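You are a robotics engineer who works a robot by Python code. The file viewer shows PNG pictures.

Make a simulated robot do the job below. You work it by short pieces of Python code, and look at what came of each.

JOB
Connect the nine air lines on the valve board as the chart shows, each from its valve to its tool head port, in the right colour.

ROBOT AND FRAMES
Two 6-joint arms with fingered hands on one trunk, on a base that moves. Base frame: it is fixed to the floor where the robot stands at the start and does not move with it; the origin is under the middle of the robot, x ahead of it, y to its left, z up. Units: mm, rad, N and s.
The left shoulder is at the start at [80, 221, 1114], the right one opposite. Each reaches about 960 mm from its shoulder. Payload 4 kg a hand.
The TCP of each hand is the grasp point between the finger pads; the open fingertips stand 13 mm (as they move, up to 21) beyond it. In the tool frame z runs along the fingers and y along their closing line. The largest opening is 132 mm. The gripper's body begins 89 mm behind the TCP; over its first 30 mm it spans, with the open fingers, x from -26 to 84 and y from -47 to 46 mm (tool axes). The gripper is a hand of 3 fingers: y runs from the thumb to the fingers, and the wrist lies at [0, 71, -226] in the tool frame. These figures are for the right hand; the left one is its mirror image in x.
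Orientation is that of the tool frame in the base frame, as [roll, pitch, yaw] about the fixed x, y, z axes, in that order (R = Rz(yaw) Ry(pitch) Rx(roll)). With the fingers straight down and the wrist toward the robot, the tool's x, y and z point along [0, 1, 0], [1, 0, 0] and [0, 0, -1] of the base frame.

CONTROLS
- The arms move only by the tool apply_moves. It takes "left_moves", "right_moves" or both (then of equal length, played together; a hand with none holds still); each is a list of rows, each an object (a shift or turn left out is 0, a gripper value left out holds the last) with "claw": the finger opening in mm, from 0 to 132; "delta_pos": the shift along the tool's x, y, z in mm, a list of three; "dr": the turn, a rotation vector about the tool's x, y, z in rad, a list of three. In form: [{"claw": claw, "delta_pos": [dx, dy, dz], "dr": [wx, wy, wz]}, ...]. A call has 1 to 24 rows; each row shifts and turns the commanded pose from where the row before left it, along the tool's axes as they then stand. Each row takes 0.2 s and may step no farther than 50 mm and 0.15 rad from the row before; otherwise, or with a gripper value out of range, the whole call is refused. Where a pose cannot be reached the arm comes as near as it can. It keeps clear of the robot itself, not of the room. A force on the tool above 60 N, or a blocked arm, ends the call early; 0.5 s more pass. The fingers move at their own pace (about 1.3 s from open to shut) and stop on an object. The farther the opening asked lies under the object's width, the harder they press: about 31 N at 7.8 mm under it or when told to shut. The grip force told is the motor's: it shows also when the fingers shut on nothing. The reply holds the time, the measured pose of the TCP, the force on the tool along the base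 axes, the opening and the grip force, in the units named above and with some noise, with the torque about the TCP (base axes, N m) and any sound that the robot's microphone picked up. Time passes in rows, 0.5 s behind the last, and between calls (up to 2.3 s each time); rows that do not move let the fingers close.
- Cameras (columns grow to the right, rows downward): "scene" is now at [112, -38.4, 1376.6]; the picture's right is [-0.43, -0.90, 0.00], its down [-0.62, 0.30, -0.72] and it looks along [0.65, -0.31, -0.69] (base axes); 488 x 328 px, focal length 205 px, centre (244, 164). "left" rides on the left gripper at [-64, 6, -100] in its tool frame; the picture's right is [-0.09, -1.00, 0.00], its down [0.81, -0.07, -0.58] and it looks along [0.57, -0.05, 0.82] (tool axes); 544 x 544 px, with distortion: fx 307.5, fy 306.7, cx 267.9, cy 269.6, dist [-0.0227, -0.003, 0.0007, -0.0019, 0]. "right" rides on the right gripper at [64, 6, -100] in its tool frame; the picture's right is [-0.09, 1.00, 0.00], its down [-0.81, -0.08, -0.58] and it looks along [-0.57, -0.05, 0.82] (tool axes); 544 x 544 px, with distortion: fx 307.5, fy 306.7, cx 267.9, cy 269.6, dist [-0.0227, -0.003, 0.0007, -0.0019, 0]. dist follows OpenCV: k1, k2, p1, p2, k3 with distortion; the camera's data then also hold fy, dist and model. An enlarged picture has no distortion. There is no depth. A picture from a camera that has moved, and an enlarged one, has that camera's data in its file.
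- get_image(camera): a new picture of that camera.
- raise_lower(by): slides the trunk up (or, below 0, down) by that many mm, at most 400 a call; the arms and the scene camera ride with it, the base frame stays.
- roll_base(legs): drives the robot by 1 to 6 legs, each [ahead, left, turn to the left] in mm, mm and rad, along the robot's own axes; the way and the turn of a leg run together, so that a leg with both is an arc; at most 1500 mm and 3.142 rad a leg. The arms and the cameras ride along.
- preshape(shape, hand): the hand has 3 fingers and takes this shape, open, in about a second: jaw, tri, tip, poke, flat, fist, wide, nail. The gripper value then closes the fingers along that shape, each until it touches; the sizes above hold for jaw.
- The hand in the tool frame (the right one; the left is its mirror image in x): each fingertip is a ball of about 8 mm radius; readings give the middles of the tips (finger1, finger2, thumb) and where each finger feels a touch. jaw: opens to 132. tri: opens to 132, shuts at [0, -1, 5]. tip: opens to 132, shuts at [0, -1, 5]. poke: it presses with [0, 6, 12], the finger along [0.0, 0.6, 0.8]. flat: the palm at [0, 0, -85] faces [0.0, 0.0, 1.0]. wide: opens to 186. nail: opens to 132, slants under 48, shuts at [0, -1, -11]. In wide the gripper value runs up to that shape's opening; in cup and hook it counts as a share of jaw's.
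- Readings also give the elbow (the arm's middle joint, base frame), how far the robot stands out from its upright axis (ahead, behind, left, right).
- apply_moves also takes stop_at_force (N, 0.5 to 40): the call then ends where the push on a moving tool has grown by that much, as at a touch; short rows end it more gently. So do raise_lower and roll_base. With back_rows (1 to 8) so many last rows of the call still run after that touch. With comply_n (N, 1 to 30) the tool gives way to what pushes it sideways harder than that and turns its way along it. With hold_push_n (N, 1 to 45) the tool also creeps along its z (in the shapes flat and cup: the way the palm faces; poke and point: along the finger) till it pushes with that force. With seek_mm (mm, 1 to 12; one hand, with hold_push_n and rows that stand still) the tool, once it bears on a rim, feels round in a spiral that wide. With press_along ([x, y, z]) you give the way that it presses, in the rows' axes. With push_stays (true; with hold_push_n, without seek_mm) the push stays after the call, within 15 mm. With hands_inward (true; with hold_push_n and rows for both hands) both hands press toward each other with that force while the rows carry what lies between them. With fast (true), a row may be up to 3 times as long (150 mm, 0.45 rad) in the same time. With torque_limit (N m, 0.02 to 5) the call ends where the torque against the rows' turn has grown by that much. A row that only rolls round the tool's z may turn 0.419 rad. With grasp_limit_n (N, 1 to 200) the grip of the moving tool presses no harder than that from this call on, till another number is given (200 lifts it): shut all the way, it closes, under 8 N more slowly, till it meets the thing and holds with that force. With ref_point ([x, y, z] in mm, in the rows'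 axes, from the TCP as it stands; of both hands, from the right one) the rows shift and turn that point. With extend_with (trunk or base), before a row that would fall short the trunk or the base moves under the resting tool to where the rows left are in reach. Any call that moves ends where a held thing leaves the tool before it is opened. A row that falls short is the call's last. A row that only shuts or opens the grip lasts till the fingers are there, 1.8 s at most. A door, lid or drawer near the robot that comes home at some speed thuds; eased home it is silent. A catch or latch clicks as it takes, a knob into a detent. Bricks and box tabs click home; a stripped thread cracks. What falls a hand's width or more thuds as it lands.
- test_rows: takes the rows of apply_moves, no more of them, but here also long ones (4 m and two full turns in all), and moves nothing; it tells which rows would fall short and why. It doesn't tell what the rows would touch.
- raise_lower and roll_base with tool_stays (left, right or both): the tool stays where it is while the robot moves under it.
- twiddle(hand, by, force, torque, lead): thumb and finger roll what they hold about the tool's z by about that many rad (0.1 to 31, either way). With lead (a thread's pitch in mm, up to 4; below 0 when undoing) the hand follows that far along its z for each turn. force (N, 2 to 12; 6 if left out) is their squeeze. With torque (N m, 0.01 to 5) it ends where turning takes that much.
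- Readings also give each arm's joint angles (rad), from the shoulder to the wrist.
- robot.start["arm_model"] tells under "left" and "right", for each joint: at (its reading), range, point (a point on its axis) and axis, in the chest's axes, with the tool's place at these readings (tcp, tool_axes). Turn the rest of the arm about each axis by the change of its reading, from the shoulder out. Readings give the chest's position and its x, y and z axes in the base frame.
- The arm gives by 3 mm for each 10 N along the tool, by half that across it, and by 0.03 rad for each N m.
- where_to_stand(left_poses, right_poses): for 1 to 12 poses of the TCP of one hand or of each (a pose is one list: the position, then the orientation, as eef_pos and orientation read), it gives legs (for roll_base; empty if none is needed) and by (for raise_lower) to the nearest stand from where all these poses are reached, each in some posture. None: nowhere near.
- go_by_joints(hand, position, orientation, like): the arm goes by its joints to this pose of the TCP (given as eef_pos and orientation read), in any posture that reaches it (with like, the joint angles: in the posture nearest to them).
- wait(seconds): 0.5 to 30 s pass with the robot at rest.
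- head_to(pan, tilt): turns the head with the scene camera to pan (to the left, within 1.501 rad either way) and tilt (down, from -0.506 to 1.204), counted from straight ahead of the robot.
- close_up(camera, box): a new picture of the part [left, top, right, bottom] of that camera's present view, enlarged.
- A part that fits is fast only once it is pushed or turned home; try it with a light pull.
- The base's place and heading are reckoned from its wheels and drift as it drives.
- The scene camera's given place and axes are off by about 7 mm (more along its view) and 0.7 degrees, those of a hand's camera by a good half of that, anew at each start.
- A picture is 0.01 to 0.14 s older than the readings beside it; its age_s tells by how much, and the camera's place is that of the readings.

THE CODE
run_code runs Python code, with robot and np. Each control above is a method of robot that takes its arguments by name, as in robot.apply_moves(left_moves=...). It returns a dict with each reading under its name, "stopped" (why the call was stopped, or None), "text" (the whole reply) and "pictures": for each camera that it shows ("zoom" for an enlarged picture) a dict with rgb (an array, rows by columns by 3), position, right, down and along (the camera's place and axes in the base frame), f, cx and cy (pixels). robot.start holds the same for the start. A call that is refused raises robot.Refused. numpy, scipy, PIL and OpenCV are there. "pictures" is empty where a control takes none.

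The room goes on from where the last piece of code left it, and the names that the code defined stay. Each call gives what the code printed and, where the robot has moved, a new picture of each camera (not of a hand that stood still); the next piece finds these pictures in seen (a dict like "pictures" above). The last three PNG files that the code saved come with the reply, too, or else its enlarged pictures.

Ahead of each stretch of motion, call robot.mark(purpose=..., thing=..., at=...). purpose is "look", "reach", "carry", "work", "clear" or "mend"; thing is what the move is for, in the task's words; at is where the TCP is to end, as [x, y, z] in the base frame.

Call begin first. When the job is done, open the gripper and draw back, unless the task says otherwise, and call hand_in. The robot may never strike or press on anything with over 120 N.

Request:
begin()

```text
The code runs in /workdir/runs/start0.
clock: 0.0
left_eef_pos: [281.7, 427.0, 583.0]
left_orientation: [2.778, -0.352, 1.636]
left_wrist_force: [0.2, 0.2, 0.1]
left_ft_torque: [-0.02, -0.02, 0.04]
left_grip_width: 131.9
left_gripper_force: 0.1
left_shape: jaw
left_fingertips: [[-12.5, 73.1, 5.0], [11.9, 74.0, 5.1], [-0.1, -75.0, 3.5]]
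left_joint angles: [0.579, -0.4, 0.0, 2.232, -0.494, -1.93, -0.607]
left_elbow: [-11.6, 156.8, 753.4]
right_eef_pos: [236.6, -245.0, 1239.6]
right_orientation: [-3.139, 0.0, 1.57]
right_wrist_force: [-0.3, -0.1, -0.6]
right_ft_torque: [0.03, 0.03, 0.0]
right_grip_width: 132.0
right_gripper_force: 0.0
right_shape: jaw
right_fingertips: [[11.6, 74.6, 4.7], [-12.0, 73.8, 4.2], [0.1, -74.4, 4.3]]
right_joint angles: [0.106, 1.578, 0.0, 2.121, 0.072, 1.888, -0.059]
right_elbow: [454.1, -262.9, 1154.2]
trunk travel left (down, up): [-367.0, 473.0]
robot x, y, heading: [3.2, 1.0, 0.001]
stands out: [529.0, 290.0, 447.0, 315.0]
chest position: [1.9, -0.3, 1113.5]
chest axes: [[1.0, 0.0, -0.0017], [0.0, 1.0, 0.0001], [0.0017, -0.0001, 1.0]]
head pan, tilt: [-0.449, 0.761]
at 0 s; pictures: scene, right, left
```

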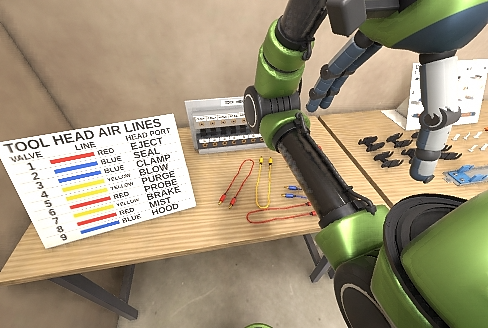

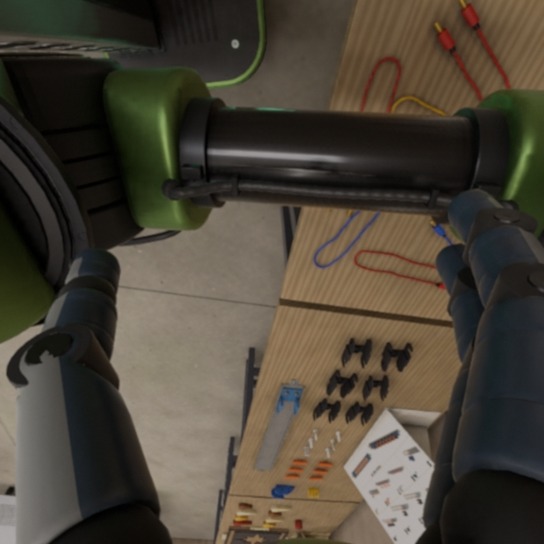

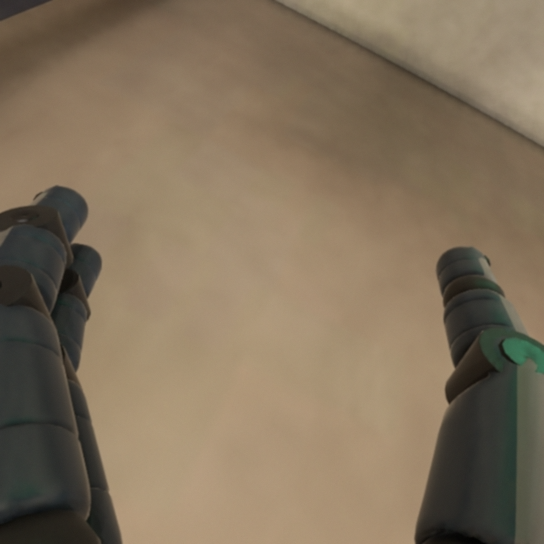

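```python
import json
print({k:v for k,v in robot.start.items() if k not in('pictures','text')})
for k,p in robot.start['pictures'].items():
    print(k,{a:b for a,b in p.items() if a!='rgb'})
a=robot.close_up(camera='scene',box=[0,105,200,255])
b=robot.close_up(camera='scene',box=[180,85,290,165])
c=robot.close_up(camera='scene',box=[200,140,340,240])
print(a['text']); print(a['pictures']['zoom']['rgb'].shape)
```

```text
{'stopped': None, 'clock': 0.0, 'left_eef_pos': [281.7, 427.0, 583.0], 'left_orientation': [2.778, -0.352, 1.636], 'left_wrist_force': [0.2, 0.2, 0.1], 'left_ft_torque': [-0.02, -0.02, 0.04], 'left_grip_width': 131.9, 'left_gripper_force': 0.1, 'left_shape': 'jaw', 'left_fingertips': [[-12.5, 73.1, 5.0], [11.9, 74.0, 5.1], [-0.1, -75.0, 3.5]], 'left_joint angles': [0.579, -0.4, 0.0, 2.232, -0.494, -1.93, -0.607], 'left_elbow': [-11.6, 156.8, 753.4], 'right_eef_pos': [236.6, -245.0, 1239.6], 'right_orientation': [-3.139, 0.0, 1.57], 'right_wrist_force': [-0.3, -0.1, -0.6], 'right_ft_torque': [0.03, 0.03, 0.0], 'right_grip_width': 132.0, 'right_gripper_force': 0.0, 'right_shape': 'jaw', 'right_fingertips': [[11.6, 74.6, 4.7], [-12.0, 73.8, 4.2], [0.1, -74.4, 4.3]], 'right_joint angles': [0.106, 1.578, 0.0, 2.121, 0.072, 1.888, -0.059], 'right_elbow': [454.1, -262.9, 1154.2], 'trunk travel left (down, up)': [-367.0, 473.0], 'robot x, y, heading': [3.2, 1.0, 0.001], 'stands out': [529.0, 290.0, 447.0, 315.0], 'chest position': [1.9, -0.3, 1113.5], 'chest axes': [[1.0, 0.0, -0.0017], [0.0, 1.0, 0.0001], [0.0017, -0.0001, 1.0]], 'head pan, tilt': [-0.449, 0.761], 'arm_model': {'left': {'at': [0.57875, -0.39951, 0.0, 2.23315, -0.4941, -1.93033, -0.6079], 'range': [[-1.8675, 1.8675], [-1.15192, 2.16421], [0.0, 0.0], [0.03491, 2.56563], [-2.86234, 2.86234], [-2.00713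, 2.00713], [-3.00197, 3.00197]], 'point': [[77.9, 220.9, 103.9], [78.1, 220.9, 0.3], [41.6, 197.0, -103.4], [-14.1, 160.2, -360.1], [82.6, 223.4, -368.2], [270.5, 346.3, -307.4], [246.3, 367.5, -369.6]], 'axis': [[-0.0017, 0.0001, 1.0], [0.547, -0.8372, 0.001], [0.0, 0.0, 0.0], [0.547, -0.8372, 0.001], [-0.808, -0.5282, -0.2612], [0.5855, -0.6696, -0.4569], [0.3465, -0.3028, 0.8878]], 'slides': [False, False, False, False, False, False, False], 'tcp': [279.9, 428.2, -529.0], 'tool_axes': [[-0.062, 0.937, 0.3438], [0.9397, -0.0613, 0.3364], [0.3362, 0.3439, -0.8767]]}, 'right': {'at': [0.10559, 1.57865, 0.0, 2.1204, 0.07138, 1.8888, -0.05864], 'range': [[-1.8675, 1.8675], [-1.15192, 2.16421], [0.0, 0.0], [0.03491, 2.56563], [-2.86234, 2.86234], [-2.00713, 2.00713], [-3.00197, 3.00197]], 'point': [[77.9, -220.7, 103.9], [78.1, -220.7, 0.3], [189.9, -232.6, 1.4], [450.6, -260.3, 41.8], [424.8, -257.5, 154.7], [302.1, -244.5, 351.9], [257.3, -244.6, 298.1]], 'axis': [[0.0017, -0.0001, -1.0], [-0.1055, -0.9944, -0.0001], [0.0, 0.0, 0.0], [-0.1055, -0.9944, -0.0001], [-0.5276, 0.0559, 0.8477], [-0.0451, -0.9983, 0.0377], [-0.6408, 0.0, -0.7677]], 'slides': [False, False, False, False, False, False, False], 'tcp': [232.0, -244.6, 126.1], 'tool_axes': [[0.0001, 1.0, -0.0001], [1.0, -0.0001, 0.0026], [0.0026, -0.0001, -1.0]]}}}
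scene {'position': array([ 112. ,  -38.4, 1376.6]), 'right': array([-4.339e-01, -9.010e-01,  7.000e-04]), 'down': array([-0.6226,  0.2993, -0.7231]), 'along': array([ 0.6513, -0.3142, -0.6908]), 'f': 205.4, 'cx': 244.0, 'cy': 164.0, 'age_s': 0.047}
right {'position': array([ 242.7, -180.7, 1338.3]), 'right': array([ 0.9957, -0.0933, -0.002 ]), 'down': array([-0.0752, -0.8145,  0.5754]), 'along': array([-0.0553, -0.5727, -0.8178]), 'f': 307.5, 'cx': 267.9, 'cy': 269.6, 'fy': 306.7, 'dist': array([-0.0227, -0.003 ,  0.0007, -0.0019,  0.    ]), 'model': 'radial', 'age_s': 0.049}
left {'position': array([258.3, 334.2, 650.4]), 'right': array([-0.9308, -0.0256, -0.3645]), 'down': array([-0.3133,  0.5695,  0.7599]), 'along': array([ 0.1881,  0.8216, -0.5381]), 'f': 307.5, 'cx': 267.9, 'cy': 269.6, 'fy': 306.7, 'dist': array([-0.0227, -0.003 ,  0.0007, -0.0019,  0.    ]), 'model': 'radial', 'age_s': 0.021}
2.19 times; it has an f, cx and cy of its own
(328, 488, 3)
at 0 s; pictures: 002_zoom.png, 003_zoom.png, 004_zoom.png
```

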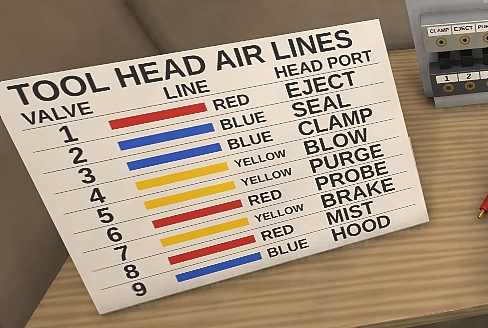

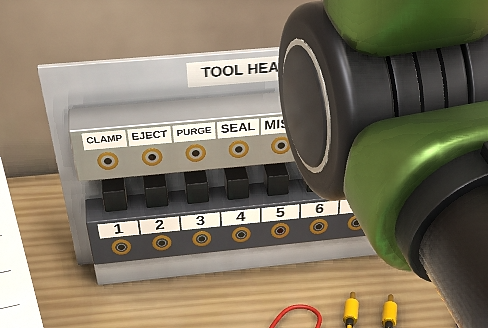

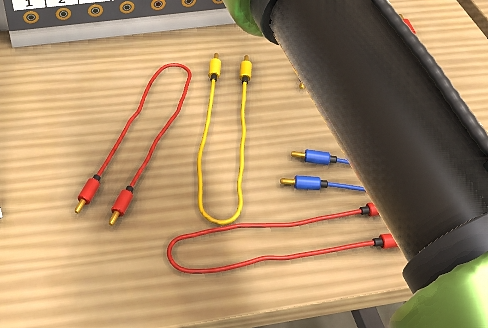

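```python
import cv2
from PIL import Image
from scipy.spatial.transform import Rotation as Rot
np.set_printoptions(precision=3,suppress=True,linewidth=150)
def ray(p,u,v):
    fx=p['f']; fy=p.get('fy',fx)
    if 'dist' in p and p['dist'] is not None:
        K=np.array([[fx,0,p['cx']],[0,fy,p['cy']],[0,0,1.]])
        xy=cv2.undistortPoints(np.array([[[u,v]]],float),K,np.array(p['dist'],float))[0,0]
    else:
        xy=np.array([(u-p['cx'])/fx,(v-p['cy'])/fy])
    d=np.array(p['right'])*xy[0]+np.array(p['down'])*xy[1]+np.array(p['along'])
    return np.array(p['position'],float),d/np.linalg.norm(d)
def onz(p,u,v,z):
    o,d=ray(p,u,v); return o+d*(z-o[2])/d[2]
def onplane(p,u,v,q,n):
    o,d=ray(p,u,v); return o+d*np.dot(np.array(q)-o,n)/np.dot(d,n)
def tri(*rs):
    A=np.zeros((3,3));b=np.zeros(3)
    for o,d in rs:
        M=np.eye(3)-np.outer(d,d);A+=M;b+=M@o
    x=np.linalg.solve(A,b)
    return x,[round(float(np.linalg.norm(np.cross(x-o,d))),1) for o,d in rs]
def proj(p,X):
    X=np.atleast_2d(np.array(X,float))-np.array(p['position'])
    c=np.stack([X@np.array(p['right']),X@np.array(p['down']),X@np.array(p['along'])],1)
    x=c[:,0]/c[:,2];y=c[:,1]/c[:,2]
    if 'dist' in p and p['dist'] is not None:
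        k1,k2,p1,p2,k3=p['dist'];r2=x*x+y*y;s=1+k1*r2+k2*r2**2+k3*r2**3
        x,y=x*s+2*p1*x*y+p2*(r2+2*x*x),y*s+p1*(r2+2*y*y)+2*p2*x*y
    return np.stack([p['f']*x+p['cx'],p.get('fy',p['f'])*y+p['cy']],1)
def zoom(cam,box):
    return robot.close_up(camera=cam,box=[int(b) for b in box])['pictures']['zoom']
z1=zoom('right',[410,0,510,100])
z2=zoom('scene',[205,170,265,210])
z3=zoom('scene',[60,125,190,235])
for z in (z1,z2,z3): print({a:b for a,b in z.items() if a!='rgb'},z['rgb'].shape)
```

```text
{'position': array([ 242.7, -180.7, 1338.3]), 'right': array([ 0.996, -0.093, -0.002]), 'down': array([-0.075, -0.815,  0.575]), 'along': array([-0.055, -0.573, -0.818]), 'f': 1507.2, 'cx': -707.2, 'cy': 1391.2, 'age_s': 0.049} (544, 544, 3)
{'position': array([ 112. ,  -38.4, 1376.6]), 'right': array([-0.434, -0.901,  0.001]), 'down': array([-0.623,  0.299, -0.723]), 'along': array([ 0.651, -0.314, -0.691]), 'f': 1670.4, 'cx': 317.2, 'cy': -47.5, 'age_s': 0.047} (328, 488, 3)
{'position': array([ 112. ,  -38.4, 1376.6]), 'right': array([-0.434, -0.901,  0.001]), 'down': array([-0.623,  0.299, -0.723]), 'along': array([ 0.651, -0.314, -0.691]), 'f': 612.4, 'cx': 598.8, 'cy': 116.3, 'age_s': 0.047} (328, 488, 3)
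at 0 s; pictures: 005_zoom.png, 006_zoom.png, 007_zoom.png
```

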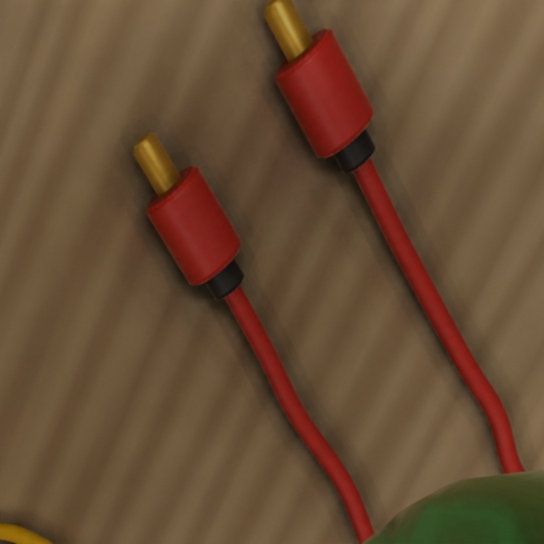

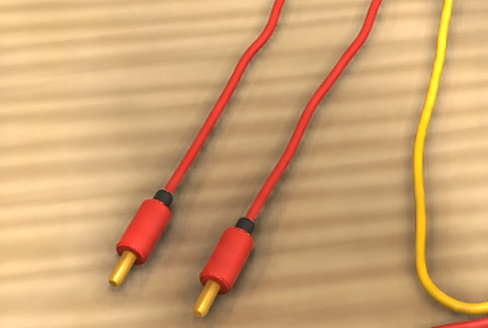

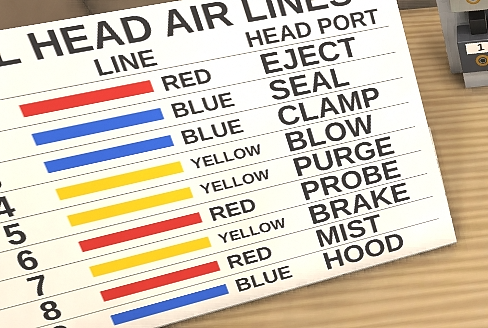

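```python
for (a,b) in [((145,140),(202,311)),((195,226),(227,260)),((325,93),(144,231)),((280,3),(116,280))]:
    print(tri(ray(z1,*a),ray(z2,*b)))
S=robot.start['pictures']['scene'];Rc=robot.start['pictures']['right']
for zt in (750,780):
    print('z',zt)
    for n,uv in dict(edgeL=(0,284),edgeR=(320,231),boardL=(199,154),boardR=(262,147),chartBL=(44,248),chartBR=(195,206),back=(180,128),corner=(2,280),cornerB=(40,215)).items():
        print(n,onz(S,*uv,zt))
    for n,uv in dict(e1=(357,0),e2=(280,297),seam=(450,325),e3=(225,500)).items():
        print(n,onz(Rc,*uv,zt))
```

```text
(array([ 467.851, -160.592,  826.574]), [0.2, 0.2])
(array([ 486.945, -179.849,  824.098]), [0.7, 0.7])
(array([ 512.986, -154.812,  826.056]), [1.0, 1.0])
(array([ 496.726, -136.073,  824.891]), [0.6, 0.6])
z 750
edgeL [563.636 485.215 750.   ]
edgeR [ 306.569 -410.371  750.   ]
boardL [ 854.148 -163.936  750.   ]
boardR [ 772.284 -453.487  750.   ]
chartBL [631.951 396.713 750.   ]
chartBR [580.742 -66.829 750.   ]
back [1106.53  -133.806  750.   ]
corner [573.921 483.604 750.   ]
cornerB [779.327 432.77  750.   ]
e1 [ 379.183 -121.533  750.   ]
e2 [ 225.191 -678.956  750.   ]
seam [ 677.884 -821.098  750.   ]
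e3 [ -147.823 -2007.358   750.   ]
z 780
edgeL [542.013 460.146 780.   ]
edgeR [ 297.254 -392.562  780.   ]
boardL [ 818.616 -157.926  780.   ]
boardR [ 740.671 -433.614  780.   ]
chartBL [607.057 375.881 780.   ]
chartBR [558.3   -65.468 780.   ]
back [1058.914 -129.238  780.   ]
corner [551.805 458.612 780.   ]
cornerB [747.378 410.211 780.   ]
e1 [ 372.223 -124.55   780.   ]
e2 [ 226.084 -653.548  780.   ]
seam [ 655.692 -788.442  780.   ]
e3 [ -127.908 -1914.208   780.   ]
at 0 s; pictures: none, as the robot has not moved
```

```python
ZT=818
# plug dims from z1
for nm,pts in dict(pin=[(143,135),(168,190)],body=[(172,187),(217,270)],bodyw=[(160,235),(222,205)],black=[(218,270),(231,291)],cord=[(262,370),(281,362)],pinw=[(143,168),(167,157)]).items():
    a,b=[onz(z1,*q,825.5) for q in pts];print(nm,np.linalg.norm(a-b))
e=[onz(S,*uv,ZT) for uv in [(0,284),(320,231)]]+[onz(Rc,*uv,ZT) for uv in [(357,0),(280,297)]]
print(np.array(e))
zb=b_=zoom('scene',[185,110,265,160])
zb2=zoom('right',[290,190,470,370])
zb3=zoom('right',[0,0,300,300])
AM=robot.start['arm_model']
def fk(hand,q,full=False):
    m=AM[hand];R=np.eye(3);t=np.zeros(3);pts=[]
    for i in range(7):
        p=np.array(m['point'][i]);ax=np.array(m['axis'][i])
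        pts.append(R@p+t)
        if i==2: continue
        Ri=Rot.from_rotvec(ax/np.linalg.norm(ax)*(q[i]-m['at'][i])).as_matrix()
        t=R@(p-Ri@p)+t;R=R@Ri
    T=R@np.array(m['tcp'])+t;A=R@np.array(m['tool_axes']).T
    return (T,A,pts) if full else (T,A)
print(fk('right',robot.start['right_joint angles']))
print(fk('left',robot.start['left_joint angles']), Rot.from_euler('xyz',robot.start['left_orientation']).as_matrix())
print(fk('right',[0,0,0,0,0,0,0],True))
```

```text
pin 15.29317454787079
body 25.41463904366705
bodyw 15.804548583310952
black 6.961403869588485
cord 4.999677429931744
pinw 6.0302485555049845
[[ 514.624  428.391  818.   ]
 [ 285.454 -370.004  818.   ]
 [ 363.408 -128.372  818.   ]
 [ 227.215 -621.364  818.   ]]
(array([ 231.833, -244.734,  125.926]), array([[-0.   ,  1.   ,  0.002],
       [ 1.   ,  0.   , -0.   ],
       [-0.   ,  0.002, -1.   ]]))
(array([ 279.539,  428.101, -529.55 ]), array([[-0.063,  0.94 ,  0.335],
       [ 0.937, -0.06 ,  0.344],
       [ 0.343,  0.336, -0.877]])) [[-0.061  0.941  0.334]
 [ 0.937 -0.061  0.345]
 [ 0.345  0.334 -0.877]]
(array([ 170.603, -220.863, -934.875]), array([[ 0.   ,  0.765,  0.644],
       [ 1.   ,  0.   , -0.   ],
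       [-0.   ,  0.644, -0.765]]), [array([  77.9, -220.7,  103.9]), array([  78.099, -220.698,    0.3  ]), array([  78.316, -220.745, -112.137]), array([ 116.655, -220.807, -374.613]), array([  78.95 , -220.738, -484.15 ]), array([  79.331, -220.757, -716.77 ]), array([  79.544, -220.857, -786.78 ])])
at 0 s; pictures: 008_zoom.png, 009_zoom.png, 010_zoom.png
```

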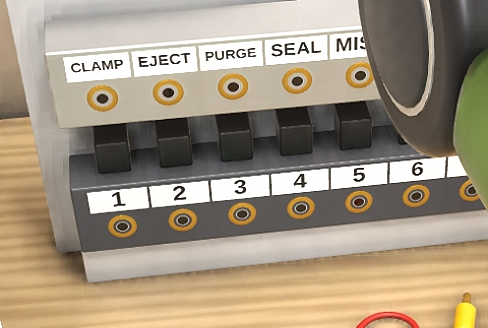

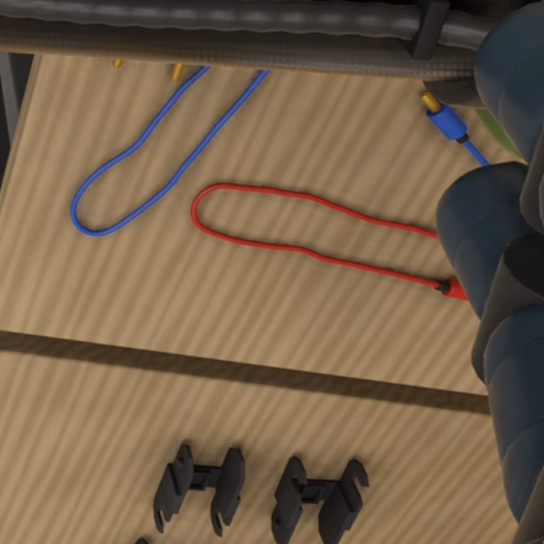

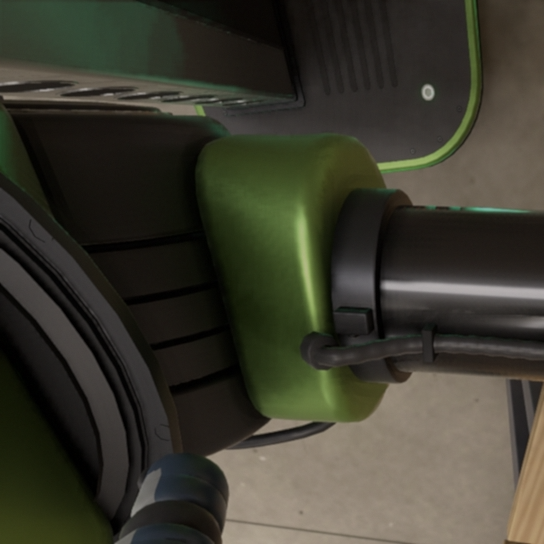

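```python
p1=onz(zb,86,282,ZT);p2=onz(zb,488,238,ZT);print(p1,p2,np.arctan2(*( (p1-p2)[[0,1]]*[-1,1])))
h=-0.275
A_=np.array([np.cos(h),np.sin(h),0]);L_=np.array([-np.sin(h),np.cos(h),0])
def tf(p): return np.array([p@A_,p@L_,p[2]])
print(tf(p1),tf(p2),[tf(x) for x in e])
for n,uv in dict(v1=(122,226),v2=(182,219),v3=(242,213),v4=(301,208),v5=(359,202),v6=(416,196),c=(102,98),e=(168,92),p=(233,86),s=(297,81),m=(360,75),blkBL=(80,252),blkTL=(72,190),upBL=(60,128),upTL=(46,55)).items():
    print(n,tf(onplane(zb,*uv,p1,A_)))
print('plate foot',tf(onz(zb,56,252,ZT)))
for n,uv in dict(chartBL=(44,248),chartBR=(195,206),back=(180,128),corner=(2,280),yel1=(261,160),yel2=(270,160),blue=(293,189),red=(312,214)).items():
    print(n,tf(onz(S,*uv,ZT)))
for n,uv in dict(seam=(450,325),seam0=(280,300),redR=(440,285),blueR=(440,230)).items():
    print(n,tf(onz(Rc,*uv,ZT)))
print('base corner',onz(Rc,262,30,250),onz(Rc,230,88,250))
```

```text
[ 771.34 -150.03  818.  ] [ 694.255 -419.666  818.   ] -0.2784579059040328
[783.097  65.062 818.   ] [ 782.128 -215.375  818.   ] [array([378.958, 552.039, 818.   ]), array([ 375.202, -278.587,  818.   ]), array([384.612, -24.866, 818.   ]), array([ 387.407, -536.317,  818.   ])]
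v1 [783.097  35.118 862.24 ]
v2 [783.097  -4.263 862.743]
v3 [783.097 -44.032 862.422]
v4 [783.097 -83.606 861.349]
v5 [ 783.097 -123.041  861.194]
v6 [ 783.097 -162.259  861.128]
c [783.097  34.39  960.338]
e [783.097  -5.251 960.213]
p [783.097 -44.819 960.153]
s [783.097 -84.268 959.451]
m [ 783.097 -123.651  959.518]
blkBL [783.097  65.082 844.375]
blkTL [783.097  62.414 895.105]
upBL [783.097  62.324 942.047]
upTL [783.097  62.153 992.641]
plate foot [818.925  85.108 818.   ]
chartBL [458.996 492.643 818.   ]
chartBR [527.273  82.537 818.   ]
back [994.602 152.353 818.   ]
corner [388.172 553.146 818.   ]
yel1 [ 705.239 -179.387  818.   ]
yel2 [ 699.01  -215.025  818.   ]
blue [ 540.1   -254.783  818.   ]
red [ 433.586 -278.986  818.   ]
seam [ 806.867 -548.587  818.   ]
seam0 [ 389.181 -544.869  818.   ]
redR [ 721.557 -440.403  818.   ]
blueR [ 654.915 -316.808  818.   ]
base corner [ 230.975 -115.484  250.   ] [ 117.628 -250.192  250.   ]
at 0 s; pictures: none, as the robot has not moved
```

```python
from scipy.optimize import least_squares
IDX=[0,1,3,4,5,6]
def rod(ax,a):
    K=np.array([[0,-ax[2],ax[1]],[ax[2],0,-ax[0]],[-ax[1],ax[0],0]]);return np.eye(3)+np.sin(a)*K+(1-np.cos(a))*K@K
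MP={h_:(np.array(AM[h_]['point']),[np.array(a)/max(1e-9,np.linalg.norm(a)) for a in AM[h_]['axis']],np.array(AM[h_]['at']),np.array(AM[h_]['tcp']),Rot.from_matrix(np.array(AM[h_]['tool_axes']).T).as_matrix(),np.array(AM[h_]['range'])) for h_ in('left','right')}
def fkj(hand,q):
    P,AX,at,tcp,TA,rg=MP[hand];R=np.eye(3);t=np.zeros(3);pts=[];axs=[]
    for i in range(7):
        pts.append(R@P[i]+t);axs.append(R@AX[i])
        if i==2: continue
        Ri=rod(AX[i],q[i]-at[i]);t=R@(P[i]-Ri@P[i])+t;R=R@Ri
    T=R@tcp+t
    J=np.array([np.r_[np.cross(axs[i],T-pts[i])/300,axs[i]] for i in IDX]).T
    return T,R@TA,J,pts
def ik(hand,T,A,q0,it=40,clip=True):
    q=np.array(q0,float);rg=MP[hand][5]
    for _ in range(it):
        t,a,J,_p=fkj(hand,q)
        e=np.r_[(T-t)/300,Rot.from_matrix(A@a.T).as_rotvec()]
        if np.linalg.norm(e)<1e-4: break
        dq=J.T@np.linalg.solve(J@J.T+1e-4*np.eye(6),e)
        dq*=min(1,0.4/np.abs(dq).max())
        q[IDX]+=dq
        if clip:q=np.clip(q,rg[:,0],rg[:,1])
    return q,np.linalg.norm(e)
def margin(hand,q):
    rg=MP[hand][5];return min(min(q[i]-rg[i,0],rg[i,1]-q[i]) for i in IDX)
def toolR(psi,th,s=1):
    # plug points along heading psi; hand tilted th toward the pin; s=+1: tool +x on the pin side
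    d=np.array([np.cos(psi),np.sin(psi),0]);up=np.array([0,0,1.])
    z=d*np.sin(th)-up*np.cos(th);x=s*(d*np.cos(th)+up*np.sin(th));y=np.cross(z,x)
    return np.array([x,y,z]).T
rng=np.random.default_rng(0)
def allik(hand,T,A,n=14):
    rg=MP[hand][5];out=[]
    for k in range(n):
        q0=rng.uniform(rg[:,0],rg[:,1]);q0[0]*=0.3;q0[1]=0.5;q0[3]=1.2
        q,e=ik(hand,T,A,q0)
        if e<1e-3 and not any(np.abs(q-o).max()<0.05 for o in out): out.append(q)
    return out
for s,th in((1,0.785),(-1,0.45)):
  for cz in (1250,1400,1500):
    print('s',s,'th',th,'chest z',cz)
    for T in ([765,35,862],[765,-285,862],[765,-125,960]):
        print('  ',T,[np.round(q[IDX],2).tolist() for q in allik('right',np.array(T)-[60,0,cz],toolR(0,th,s))])
```

```text
s 1 th 0.785 chest z 1250
   [765, 35, 862] [[-0.38, 0.38, 1.61, -2.68, 1.1, -1.51], [-0.38, 0.38, 1.61, 0.46, -1.1, 1.64]]
   [765, -285, 862] [[0.28, 0.34, 1.67, -2.26, 1.49, -1.98], [0.28, 0.34, 1.67, 0.88, -1.49, 1.17]]
   [765, -125, 960] [[-0.05, 0.41, 1.88, 0.66, -1.5, 1.56]]
s 1 th 0.785 chest z 1400
   [765, 35, 862] [[-0.38, 0.34, 1.23, 0.63, -0.74, 1.36], [-0.38, 0.34, 1.23, -2.51, 0.74, -1.78]]
   [765, -285, 862] [[0.28, 0.29, 1.3, 0.95, -1.24, 0.83]]
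   [765, -125, 960] [[-0.05, 0.25, 1.64, 0.72, -1.19, 1.3], [-0.05, 0.25, 1.64, -2.42, 1.19, -1.84]]
s 1 th 0.785 chest z 1500
   [765, 35, 862] [[-0.38, 0.45, 0.76, 1.02, -0.49, 0.89], [-0.38, 0.45, 0.76, -2.12, 0.49, -2.25]]
   [765, -285, 862] [[0.28, 0.38, 0.87, -2.06, 1.05, -2.64], [0.28, 0.38, 0.87, 1.08, -1.05, 0.51]]
   [765, -125, 960] [[-0.05, 0.23, 1.37, 0.83, -0.98, 1.08], [-0.05, 0.24, 1.37, -2.31, 0.98, -2.07]]
s -1 th 0.45 chest z 1250
   [765, 35, 862] [[-0.55, 0.75, 1.12, 2.3, 1.83, 2.05], [-0.55, 0.75, 1.12, -0.84, -1.83, -1.09]]
   [765, -285, 862] [[-0.01, 0.49, 1.57, -0.7, -1.61, -1.59], [-0.01, 0.49, 1.57, 2.44, 1.61, 1.55]]
   [765, -125, 960] [[-0.3, 0.67, 1.57, 2.29, 1.91, 1.6], [-0.31, 0.67, 1.57, -0.86, -1.91, -1.54]]
s -1 th 0.45 chest z 1400
   [765, 35, 862] [[-0.55, 0.78, 0.62, -0.81, -1.51, -0.75], [-0.55, 0.78, 0.62, 2.33, 1.51, 2.39]]
   [765, -285, 862] [[-0.01, 0.41, 1.25, 2.41, 1.31, 1.82], [-0.01, 0.41, 1.25, -0.73, -1.31, -1.32]]
   [765, -125, 960] [[-0.31, 0.51, 1.37, 2.34, 1.67, 1.87], [-0.31, 0.51, 1.37, -0.8, -1.67, -1.27]]
s -1 th 0.45 chest z 1500
   [765, 35, 862] []
   [765, -285, 862] [[-0.01, 0.48, 0.85, -0.83, -1.07, -1.07], [-0.01, 0.48, 0.85, 2.31, 1.07, 2.07]]
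   [765, -125, 960] [[-0.31, 0.49, 1.11, 2.34, 1.47, 2.07], [-0.31, 0.49, 1.11, -0.8, -1.47, -1.07]]
at 0 s; pictures: none, as the robot has not moved
```

```python
def track(hand,q,poses,ch):
    out=[]
    for T,A in poses:
        q,e=ik(hand,np.array(T)-ch,A,q,it=25,clip=False);out.append((q.copy(),e))
    return out
for hand,P in (('right',[560,-250,830]),('right',[520,-20,830]),('left',[520,-20,830])):
 for cz in (1400,1480):
  ch=np.array([60,0,cz]);th=0.75
  s=1 if hand=='right' else -1
  q0=np.array([0,0.3,0,1.3,0.7*s,-1.0,1.2*s])
  q0,e=ik(hand,np.array(P)-ch,toolR(0,th,s),q0)
  print(hand,P,cz)
  for sg in (1,-1):
    ps=np.arange(0,3.3,0.1)*sg
    o=track(hand,q0,[(P,toolR(p,th,s)) for p in ps],ch)
    for p,(q,e) in list(zip(ps,o))[::8]: print('    ',round(np.degrees(p)),np.round(q[IDX],2),round(e,3),round(margin(hand,q),2))
```

```text
right [560, -250, 830] 1400
     0 [ 0.36 -0.25  1.84  0.95 -1.31  0.8 ] 0.0 0.69
     46 [ 0.48  0.08  1.5   0.89 -2.06  0.25] 0.0 -0.05
     92 [ 0.35  0.44  1.    0.36 -2.36 -0.53] 0.0 -0.35
     138 [ 0.14  0.74  0.48 -0.28 -2.16 -1.29] 0.0 -0.15
     183 [-0.09  0.63  0.67 -0.74 -1.96 -1.88] 0.0 0.05
     0 [ 0.36 -0.25  1.84  0.95 -1.31  0.8 ] 0.0 0.69
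     -46 [-0.12 -0.31  1.88 -0.05 -0.6   2.23] 0.0 0.69
     -92 [-0.34 -0.01  1.6  -0.9  -1.16  3.42] 0.0 -0.42
     -138 [-0.26  0.35  1.13 -0.96 -1.68  3.93] 0.0 -0.92
     -183 [-0.06  0.68  0.6  -0.68 -1.98  4.5 ] 0.0 -1.5
right [560, -250, 830] 1480
     0 [ 0.36 -0.21  1.56  1.01 -1.18  0.6 ] 0.0 0.82
     46 [ 0.48  0.13  1.19  0.81 -1.89  0.04] 0.0 0.11
     92 [ 0.35  0.63  0.4   0.27 -1.98 -0.68] 0.0 0.03
     138 [ 0.14  0.6   0.6  -0.25 -2.12 -1.26] 0.135 -0.12
     183 [-0.09  0.58  0.6  -0.68 -1.86 -1.77] 0.1 0.15
     0 [ 0.36 -0.21  1.56  1.01 -1.18  0.6 ] 0.0 0.82
     -46 [-0.12 -0.26  1.6  -0.07 -0.37  2.26] 0.0 0.74
     -92 [-0.34  0.04  1.31 -1.   -1.02  3.64] 0.0 -0.64
     -138 [-0.26  0.47  0.7  -0.95 -1.5   4.18] 0.0 -1.18
     -183 [-0.06  0.96 -0.18 -0.58 -1.59  4.81] 0.12 -1.81
right [520, -20, 830] 1400
     0 [-0.52 -0.32  1.89  0.49 -0.69  1.57] 0.0 0.68
     46 [-0.13 -0.14  1.74  0.98 -1.58  0.63] 0.0 0.43
     92 [-0.11  0.22  1.32  0.78 -2.19  0.05] 0.0 -0.19
     138 [-0.27  0.58  0.76  0.14 -2.31 -0.81] 0.0 -0.31
     183 [-0.49  0.99 -0.02 -0.39 -1.87 -1.36] 0.013 -0.06
     0 [-0.52 -0.32  1.89  0.49 -0.69  1.57] 0.0 0.68
     -46 [-0.86 -0.1   1.7  -0.79 -0.96  3.2 ] 0.0 -0.2
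     -92 [-0.85  0.27  1.26 -0.98 -1.53  3.78] 0.0 -0.78
     -138 [-0.67  0.63  0.68 -0.79 -1.89  4.33] 0.0 -1.33
     -183 [-0.45  0.82  0.33 -0.35 -2.06  4.93] 0.012 -1.93
right [520, -20, 830] 1480
     0 [-0.52 -0.27  1.61  0.68 -0.5   1.35] 0.0 0.88
     46 [-0.13 -0.1   1.46  0.99 -1.45  0.43] 0.0 0.56
     92 [-0.11  0.29  0.98  0.68 -1.99 -0.16] 0.0 0.02
     138 [-0.27  0.92 -0.14  0.1  -1.76 -0.88] 0.075 -0.17
     183 [-0.49  0.96 -0.14 -0.35 -1.73 -1.28] 0.171 -0.17
     0 [-0.52 -0.27  1.61  0.68 -0.5   1.35] 0.0 0.88
     -46 [-0.86 -0.05  1.41 -0.94 -0.8   3.44] 0.0 -0.44
     -92 [-0.85  0.35  0.89 -1.   -1.38  4.01] 0.0 -1.01
     -138 [-0.67  0.79  0.15 -0.72 -1.63  4.59] 0.134 -1.59
     -183 [-0.45  0.82  0.15 -0.3  -1.89  5.01] 0.201 -2.0
left [520, -20, 830] 1400
     0 [-0.64 -0.26  1.84  0.34 -0.65 -4.52] 0.0 -1.52
     46 [-0.93 -0.01  1.61 -0.82 -1.   -3.02] 0.0 -0.02
     92 [-0.9   0.36  1.11 -0.97 -1.55 -2.44] 0.0 0.45
     138 [-0.73  0.94  0.08 -0.71 -1.71 -1.71] 0.005 0.04
     183 [-0.51  0.88  0.23 -0.29 -2.05 -1.28] 0.101 -0.04
     0 [-0.64 -0.26  1.84  0.34 -0.65 -4.52] 0.0 -1.52
     -46 [-0.25 -0.12  1.72  0.97 -1.48 -5.58] 0.0 -2.58
     -92 [-0.19  0.24  1.3   0.82 -2.13 -6.17] 0.0 -3.17
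     -138 [-0.34  0.64  0.65  0.2  -2.26 -7.01] 0.0 -4.01
     -183 [-0.54  0.89  0.22 -0.36 -2.02 -7.64] 0.106 -4.64
left [520, -20, 830] 1480
     0 [-0.64 -0.21  1.56 -2.65  0.44 -1.56] 0.0 0.22
     46 [-0.93  0.03  1.32 -4.11  0.85  0.36] 0.0 -1.25
     92 [-0.9   0.48  0.68 -4.14  1.38  0.97] 0.0 -1.28
     138 [-0.73  0.78  0.23 -3.82  1.71  1.45] 0.21 -0.96
     183 [-0.51  0.79  0.23 -3.4   1.96  1.9 ] 0.253 -0.53
     0 [-0.64 -0.21  1.56 -2.65  0.44 -1.56] 0.0 0.22
     -46 [-0.24 -0.08  1.44 -2.14  1.35 -2.64] 0.0 0.36
     -92 [-0.19  0.31  0.95 -2.42  1.93 -3.24] 0.0 -0.24
     -138 [-0.34  0.79  0.16 -2.99  1.92 -3.95] 0.142 -0.95
     -183 [-0.54  0.83  0.16 -3.45  1.91 -4.44] 0.256 -1.44
at 0 s; pictures: none, as the robot has not moved
```

```python
robot.mark(purpose='reach',thing='first air line plug',at=[237,-245,1540])
r=robot.preshape(shape='tip',hand='right');print(r['text'])
r=robot.raise_lower(by=300);print(r['text'])
```

```text
clock: 0.9
left_eef_pos: [282.2, 427.0, 582.7]
left_orientation: [2.78, -0.352, 1.637]
left_wrist_force: [-0.2, -0.3, 0.0]
left_ft_torque: [-0.02, 0.05, 0.0]
left_grip_width: 131.9
left_gripper_force: 0.1
left_shape: jaw
left_fingertips: [[-12.5, 73.1, 5.0], [11.9, 74.0, 5.1], [-0.1, -75.0, 3.5]]
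left_joint angles: [0.576, -0.398, 0.0, 2.231, -0.494, -1.932, -0.607]
left_elbow: [-11.8, 162.2, 754.0]
right_eef_pos: [237.0, -245.0, 1239.6]
right_orientation: [-3.139, 0.0, 1.57]
right_wrist_force: [0.3, 0.3, 0.0]
right_ft_torque: [0.01, -0.01, 0.0]
right_grip_width: 132.0
right_gripper_force: 0.1
right_shape: tip
right_fingertips: [[11.6, 74.6, 4.7], [-12.0, 73.8, 4.2], [0.1, -74.4, 4.3]]
right_joint angles: [0.105, 1.578, 0.0, 2.119, 0.072, 1.89, -0.059]
right_elbow: [454.1, -262.9, 1154.2]
trunk travel left (down, up): [-367.0, 473.0]
robot x, y, heading: [3.2, 1.0, 0.001]
stands out: [529.0, 290.0, 447.0, 315.0]
chest position: [2.0, -0.2, 1113.5]
chest axes: [[1.0, 0.0, -0.0018], [0.0, 1.0, 0.0], [0.0018, 0.0, 1.0]]
head pan, tilt: [-0.449, 0.761]
clock: 5.0
left_eef_pos: [282.4, 428.3, 882.0]
left_orientation: [2.78, -0.352, 1.637]
left_wrist_force: [0.1, -0.2, -0.1]
left_ft_torque: [0.04, -0.03, 0.01]
left_grip_width: 131.9
left_gripper_force: 0.1
left_shape: jaw
left_fingertips: [[-12.5, 73.1, 5.0], [11.9, 74.0, 5.1], [-0.1, -75.0, 3.5]]
left_joint angles: [0.578, -0.4, 0.0, 2.232, -0.494, -1.93, -0.607]
left_elbow: [-11.7, 159.0, 1053.7]
right_eef_pos: [236.7, -245.0, 1537.9]
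right_orientation: [-3.139, 0.0, 1.57]
right_wrist_force: [1.3, -0.3, 0.4]
right_ft_torque: [-0.01, -0.03, -0.05]
right_grip_width: 132.0
right_gripper_force: 0.1
right_shape: tip
right_fingertips: [[11.6, 74.6, 4.7], [-12.0, 73.8, 4.2], [0.1, -74.4, 4.3]]
right_joint angles: [0.106, 1.576, 0.0, 2.124, 0.072, 1.887, -0.059]
right_elbow: [454.5, -259.7, 1452.6]
trunk travel left (down, up): [-667.0, 173.0]
robot x, y, heading: [3.2, 1.0, 0.001]
stands out: [529.0, 290.0, 447.0, 315.0]
chest position: [3.2, 0.4, 1414.5]
chest axes: [[1.0, 0.0, -0.0017], [0.0, 1.0, 0.0001], [0.0017, -0.0001, 1.0]]
head pan, tilt: [-0.449, 0.761]
at 5 s; pictures: scene, right, left
```

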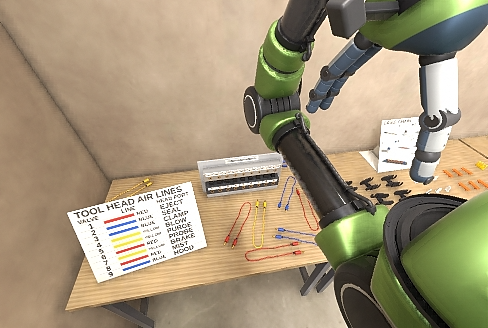

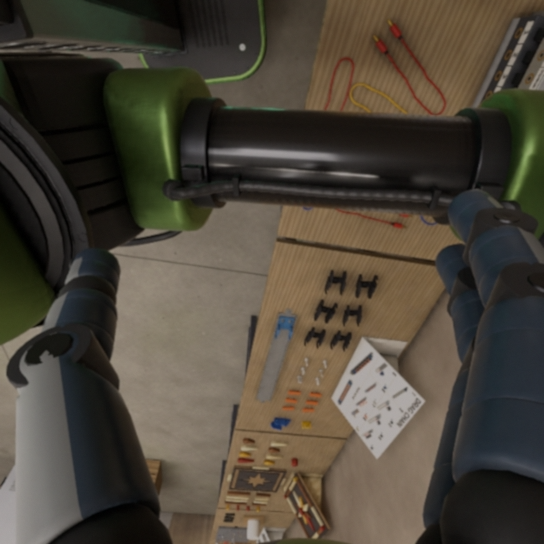

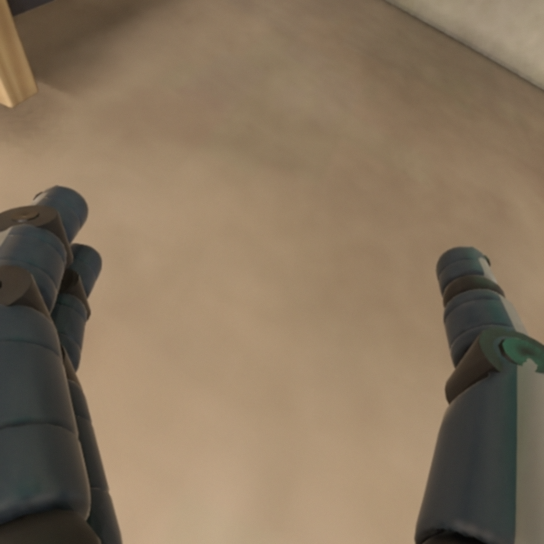

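```python
S2=seen['scene'];R2=seen['right']
y1=zoom('scene',[195,145,295,205])
y2=zoom('scene',[210,160,350,270])
y3=zoom('scene',[95,160,175,214])
```

```text
at 5 s; pictures: 014_zoom.png, 015_zoom.png, 016_zoom.png
```

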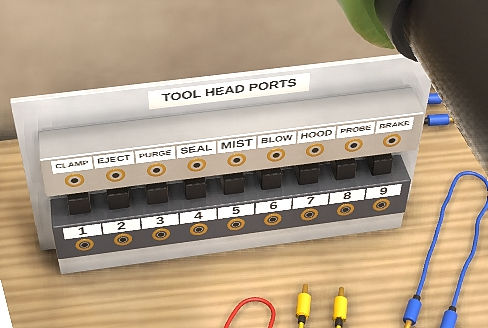

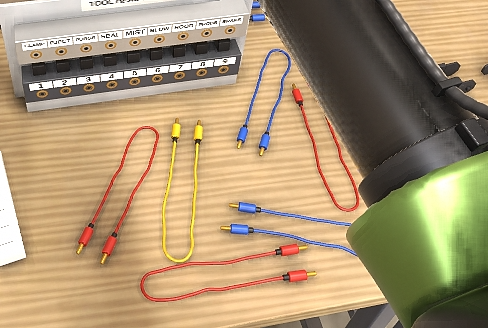

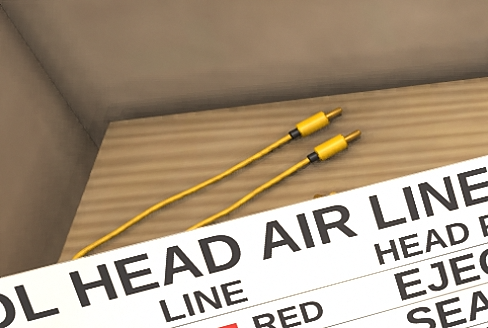

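```python
for n,a,b in [('v1',(122,226),(85,244)),('v6',(416,196),(273,219)),('t1',(102,98),(75,180)),('t5',(360,75),(236,160))]:
    x,e_=tri(ray(zb,*a),ray(y1,*b));print(n,tf(x),e_)
for n,a,b in [('chTL',(0,141),(67,211)),('chTR',(172,113),(190,180)),('chBR',(195,206),(207,246)),('chBL',(44,248),(98,282)),('plTL',(185,101),(197,162))]:
    x,e_=tri(ray(S,*a),ray(S2,*b));print(n,tf(x),e_)
zz=826
for n,p,a,b in [('RA1',y2,(87,235),(79,250)),('RA2',y2,(109,244),(103,261)),('YA1',y2,(176,130),(177,119)),('YA2',y2,(198,132),(199,121)),('BA1',y2,(247,208),(230,205)),('BA2',y2,(240,229),(221,228)),('RB1',y2,(289,250),(306,248)),('RB2',y2,(297,276),(316,273)),('BC1',y2,(243,134),(239,148)),('BC2',y2,(265,141),(261,155)),('RC1',y2,(297,95),(294,85)),('YB1',y3,(313,124),(340,111)),('YB2',y3,(331,147),(358,133)),('BD1',y1,(435,99),(425,100)),('BD2',y1,(438,120),(423,121))]:
    c=tf(onz(p,*a,zz));t=tf(onz(p,*b,zz));print(n,c,round(np.degrees(np.arctan2(*(t-c)[[1,0]]))))
for n,p,a in [('back corner',y3,(108,122)),('back',y3,(488,77)),('yb cord',y3,(78,256)),('brass',y3,(325,195)),('RA loop',y2,(148,128)),('YA loop',y2,(178,260)),('RB loop',y2,(142,287)),('BC loop',y2,(280,50)),('RC loop',y2,(348,209))]:
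    print(n,tf(onz(p,*a,ZT)))
w1=zoom('right',[270,170,460,360])
w2=zoom('scene',[270,145,310,175])
```

```text
v1 [800.225  36.823 848.964] [0.6, 0.6]
v6 [ 799.755 -164.897  848.446] [1.2, 1.2]
t1 [797.306  35.928 951.421] [0.7, 0.7]
t5 [ 796.454 -124.441  951.328] [1.5, 1.5]
chTL [ 628.942  529.798 1060.969] [4.4, 4.4]
chTR [ 699.82   111.041 1060.688] [0.1, 0.1]
chBR [540.407  83.881 800.533] [1.5, 1.5]
chBL [464.449 497.249 811.684] [1.9, 1.9]
plTL [ 837.941   85.099 1028.56 ] [2.0, 2.0]
RA1 [545.271  -8.497 826.   ] 146
RA2 [526.284 -38.138 826.   ] 153
YA1 [ 702.848 -176.44   826.   ] -17
YA2 [ 692.585 -211.733  826.   ] -18
BA1 [ 546.082 -250.857  826.   ] 69
BA2 [ 515.698 -230.672  826.   ] 77
RB1 [ 473.04  -290.397  826.   ] -93
RB2 [ 435.753 -288.336  826.   ] -91
BC1 [ 675.774 -284.54   826.   ] 150
BC2 [ 656.205 -316.162  826.   ] 149
RC1 [ 738.64  -402.681  826.   ] -7
YB1 [959.666 393.851 826.   ] -60
YB2 [928.167 373.43  826.   ] -59
BD1 [ 974.148 -404.772  826.   ] 88
BD2 [ 937.543 -396.674  826.   ] 85
back corner [1002.678  583.912  818.   ]
back [1001.375  243.077  818.   ]
yb cord [847.732 566.279 818.   ]
brass [879.427 373.621 818.   ]
RA loop [ 720.514 -132.198  818.   ]
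YA loop [ 489.708 -132.011  818.   ]
RB loop [461.275 -74.66  818.   ]
BC loop [ 853.655 -413.577  818.   ]
RC loop [ 522.029 -403.806  818.   ]
at 5 s; pictures: 017_zoom.png, 018_zoom.png
```

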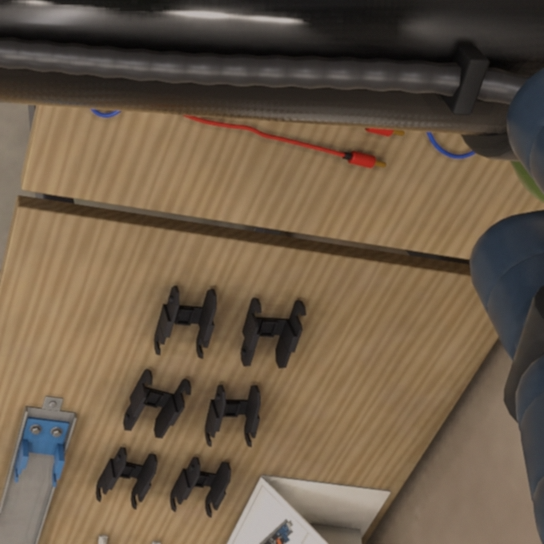

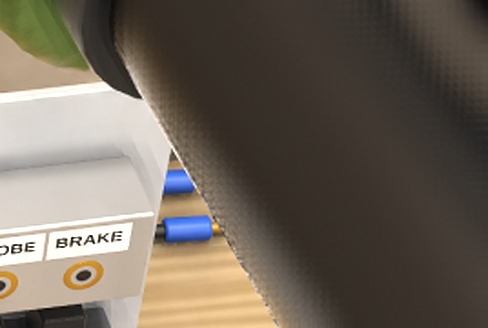

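```python
r=robot.apply_moves(right_moves=[{'claw':34}])
def show(r,hs=('right',)):
    print('stopped',r['stopped'],'t',r['clock'])
    for h_ in hs:
        print({k[len(h_)+1:]:v for k,v in r.items() if k.startswith(h_+'_')})
show(r)
print([k for k in r])
```

```text
stopped None t 7.7
{'eef_pos': [236.1, -244.4, 1539.0], 'orientation': [-3.139, 0.0, 1.57], 'wrist_force': [1.3, -0.1, 1.7], 'mean force': [0.1, -0.23, 0.08], 'ft_torque': [0.01, 0.01, 0.0], 'grip_width': 33.8, 'gripper_force': 0.0, 'shape': 'tip', 'fingertips': [[11.9, 23.6, 5.0], [-12.0, 24.0, 5.7], [-0.3, -25.3, 3.9]], 'joint angles': [0.106, 1.578, 0.0, 2.122, 0.072, 1.887, -0.059], 'elbow': [453.7, -260.5, 1456.2]}
['stopped', 'text', 'clock', 'left_eef_pos', 'left_orientation', 'left_wrist_force', 'left_mean force', 'left_ft_torque', 'left_grip_width', 'left_gripper_force', 'left_shape', 'left_fingertips', 'left_joint angles', 'left_elbow', 'right_eef_pos', 'right_orientation', 'right_wrist_force', 'right_mean force', 'right_ft_torque', 'right_grip_width', 'right_gripper_force', 'right_shape', 'right_fingertips', 'right_joint angles', 'right_elbow', "right joints allow a turn about the tool's z of", 'trunk travel left (down, up)', 'robot x, y, heading', 'stands out', 'chest position', 'chest axes', 'head pan, tilt', 'pictures']
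at 8 s; pictures: scene, right
```

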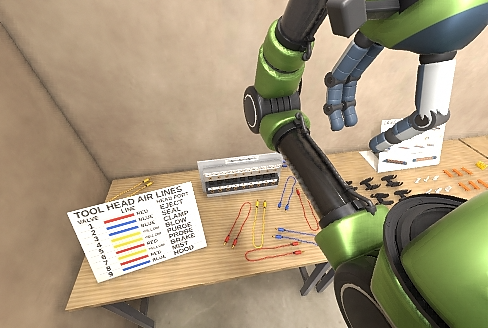

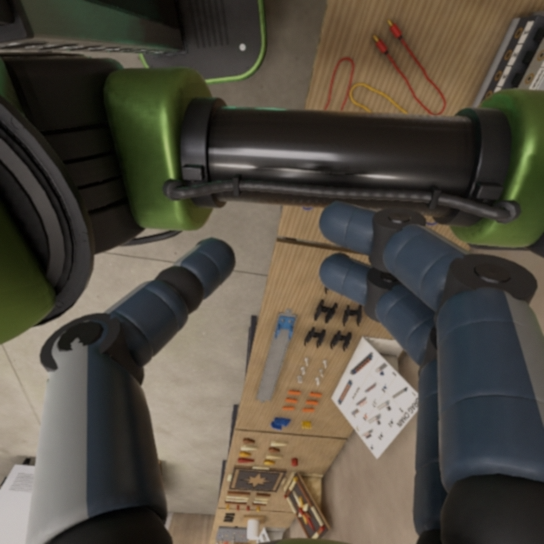

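```python
Lc=robot.start['pictures']['left']
print('left wall floor line',tf(onz(Lc,275,0,0)),tf(onz(Lc,543,147,0)))
L2=robot.get_image(camera='left')['pictures']['left']
print(tf(onz(L2,385,0,0)),tf(onz(L2,543,85,0)),'table corner',tf(onz(L2,37,88,790)))
for uv in [(3,28),(60,115),(100,170)]:
    o,d=ray(S2,*uv);o=tf(o);d=tf(d);print('corner dir',o,d/d[0])
print('base front',onz(R2,265,30,250),'column',onz(R2,185,50,250),onz(R2,185,5,250))
for uv in [(445,290),(405,345),(335,510)]: print('back edge',tf(onz(R2,*uv,ZT)))
v1_=zoom('scene',[0,0,240,200])
v2_=zoom('scene',[60,230,340,328])
v3_=zoom('scene',[130,170,170,197])
```

```text
left wall floor line [340.568 612.999   0.   ] [-211.741  607.291    0.   ]
[169.887 610.004   0.   ] [-256.104  598.193    0.   ] table corner [362.17 564.9  790.  ]
corner dir [ 118.631   -6.531 1676.8  ] [ 1.     0.697 -0.156]
corner dir [ 118.631   -6.531 1676.8  ] [ 1.     0.708 -0.504]
corner dir [ 118.631   -6.531 1676.8  ] [ 1.     0.699 -0.875]
base front [237.144 -99.757 250.   ] column [ -63.975 -131.434  250.   ] [-32.686  -2.186 250.   ]
back edge [1001.422 -649.353  818.   ]
back edge [ 986.688 -937.655  818.   ]
back edge [ 1285.96  -2766.511   818.   ]
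at 8 s; pictures: 022_zoom.png, 023_zoom.png, 024_zoom.png
```

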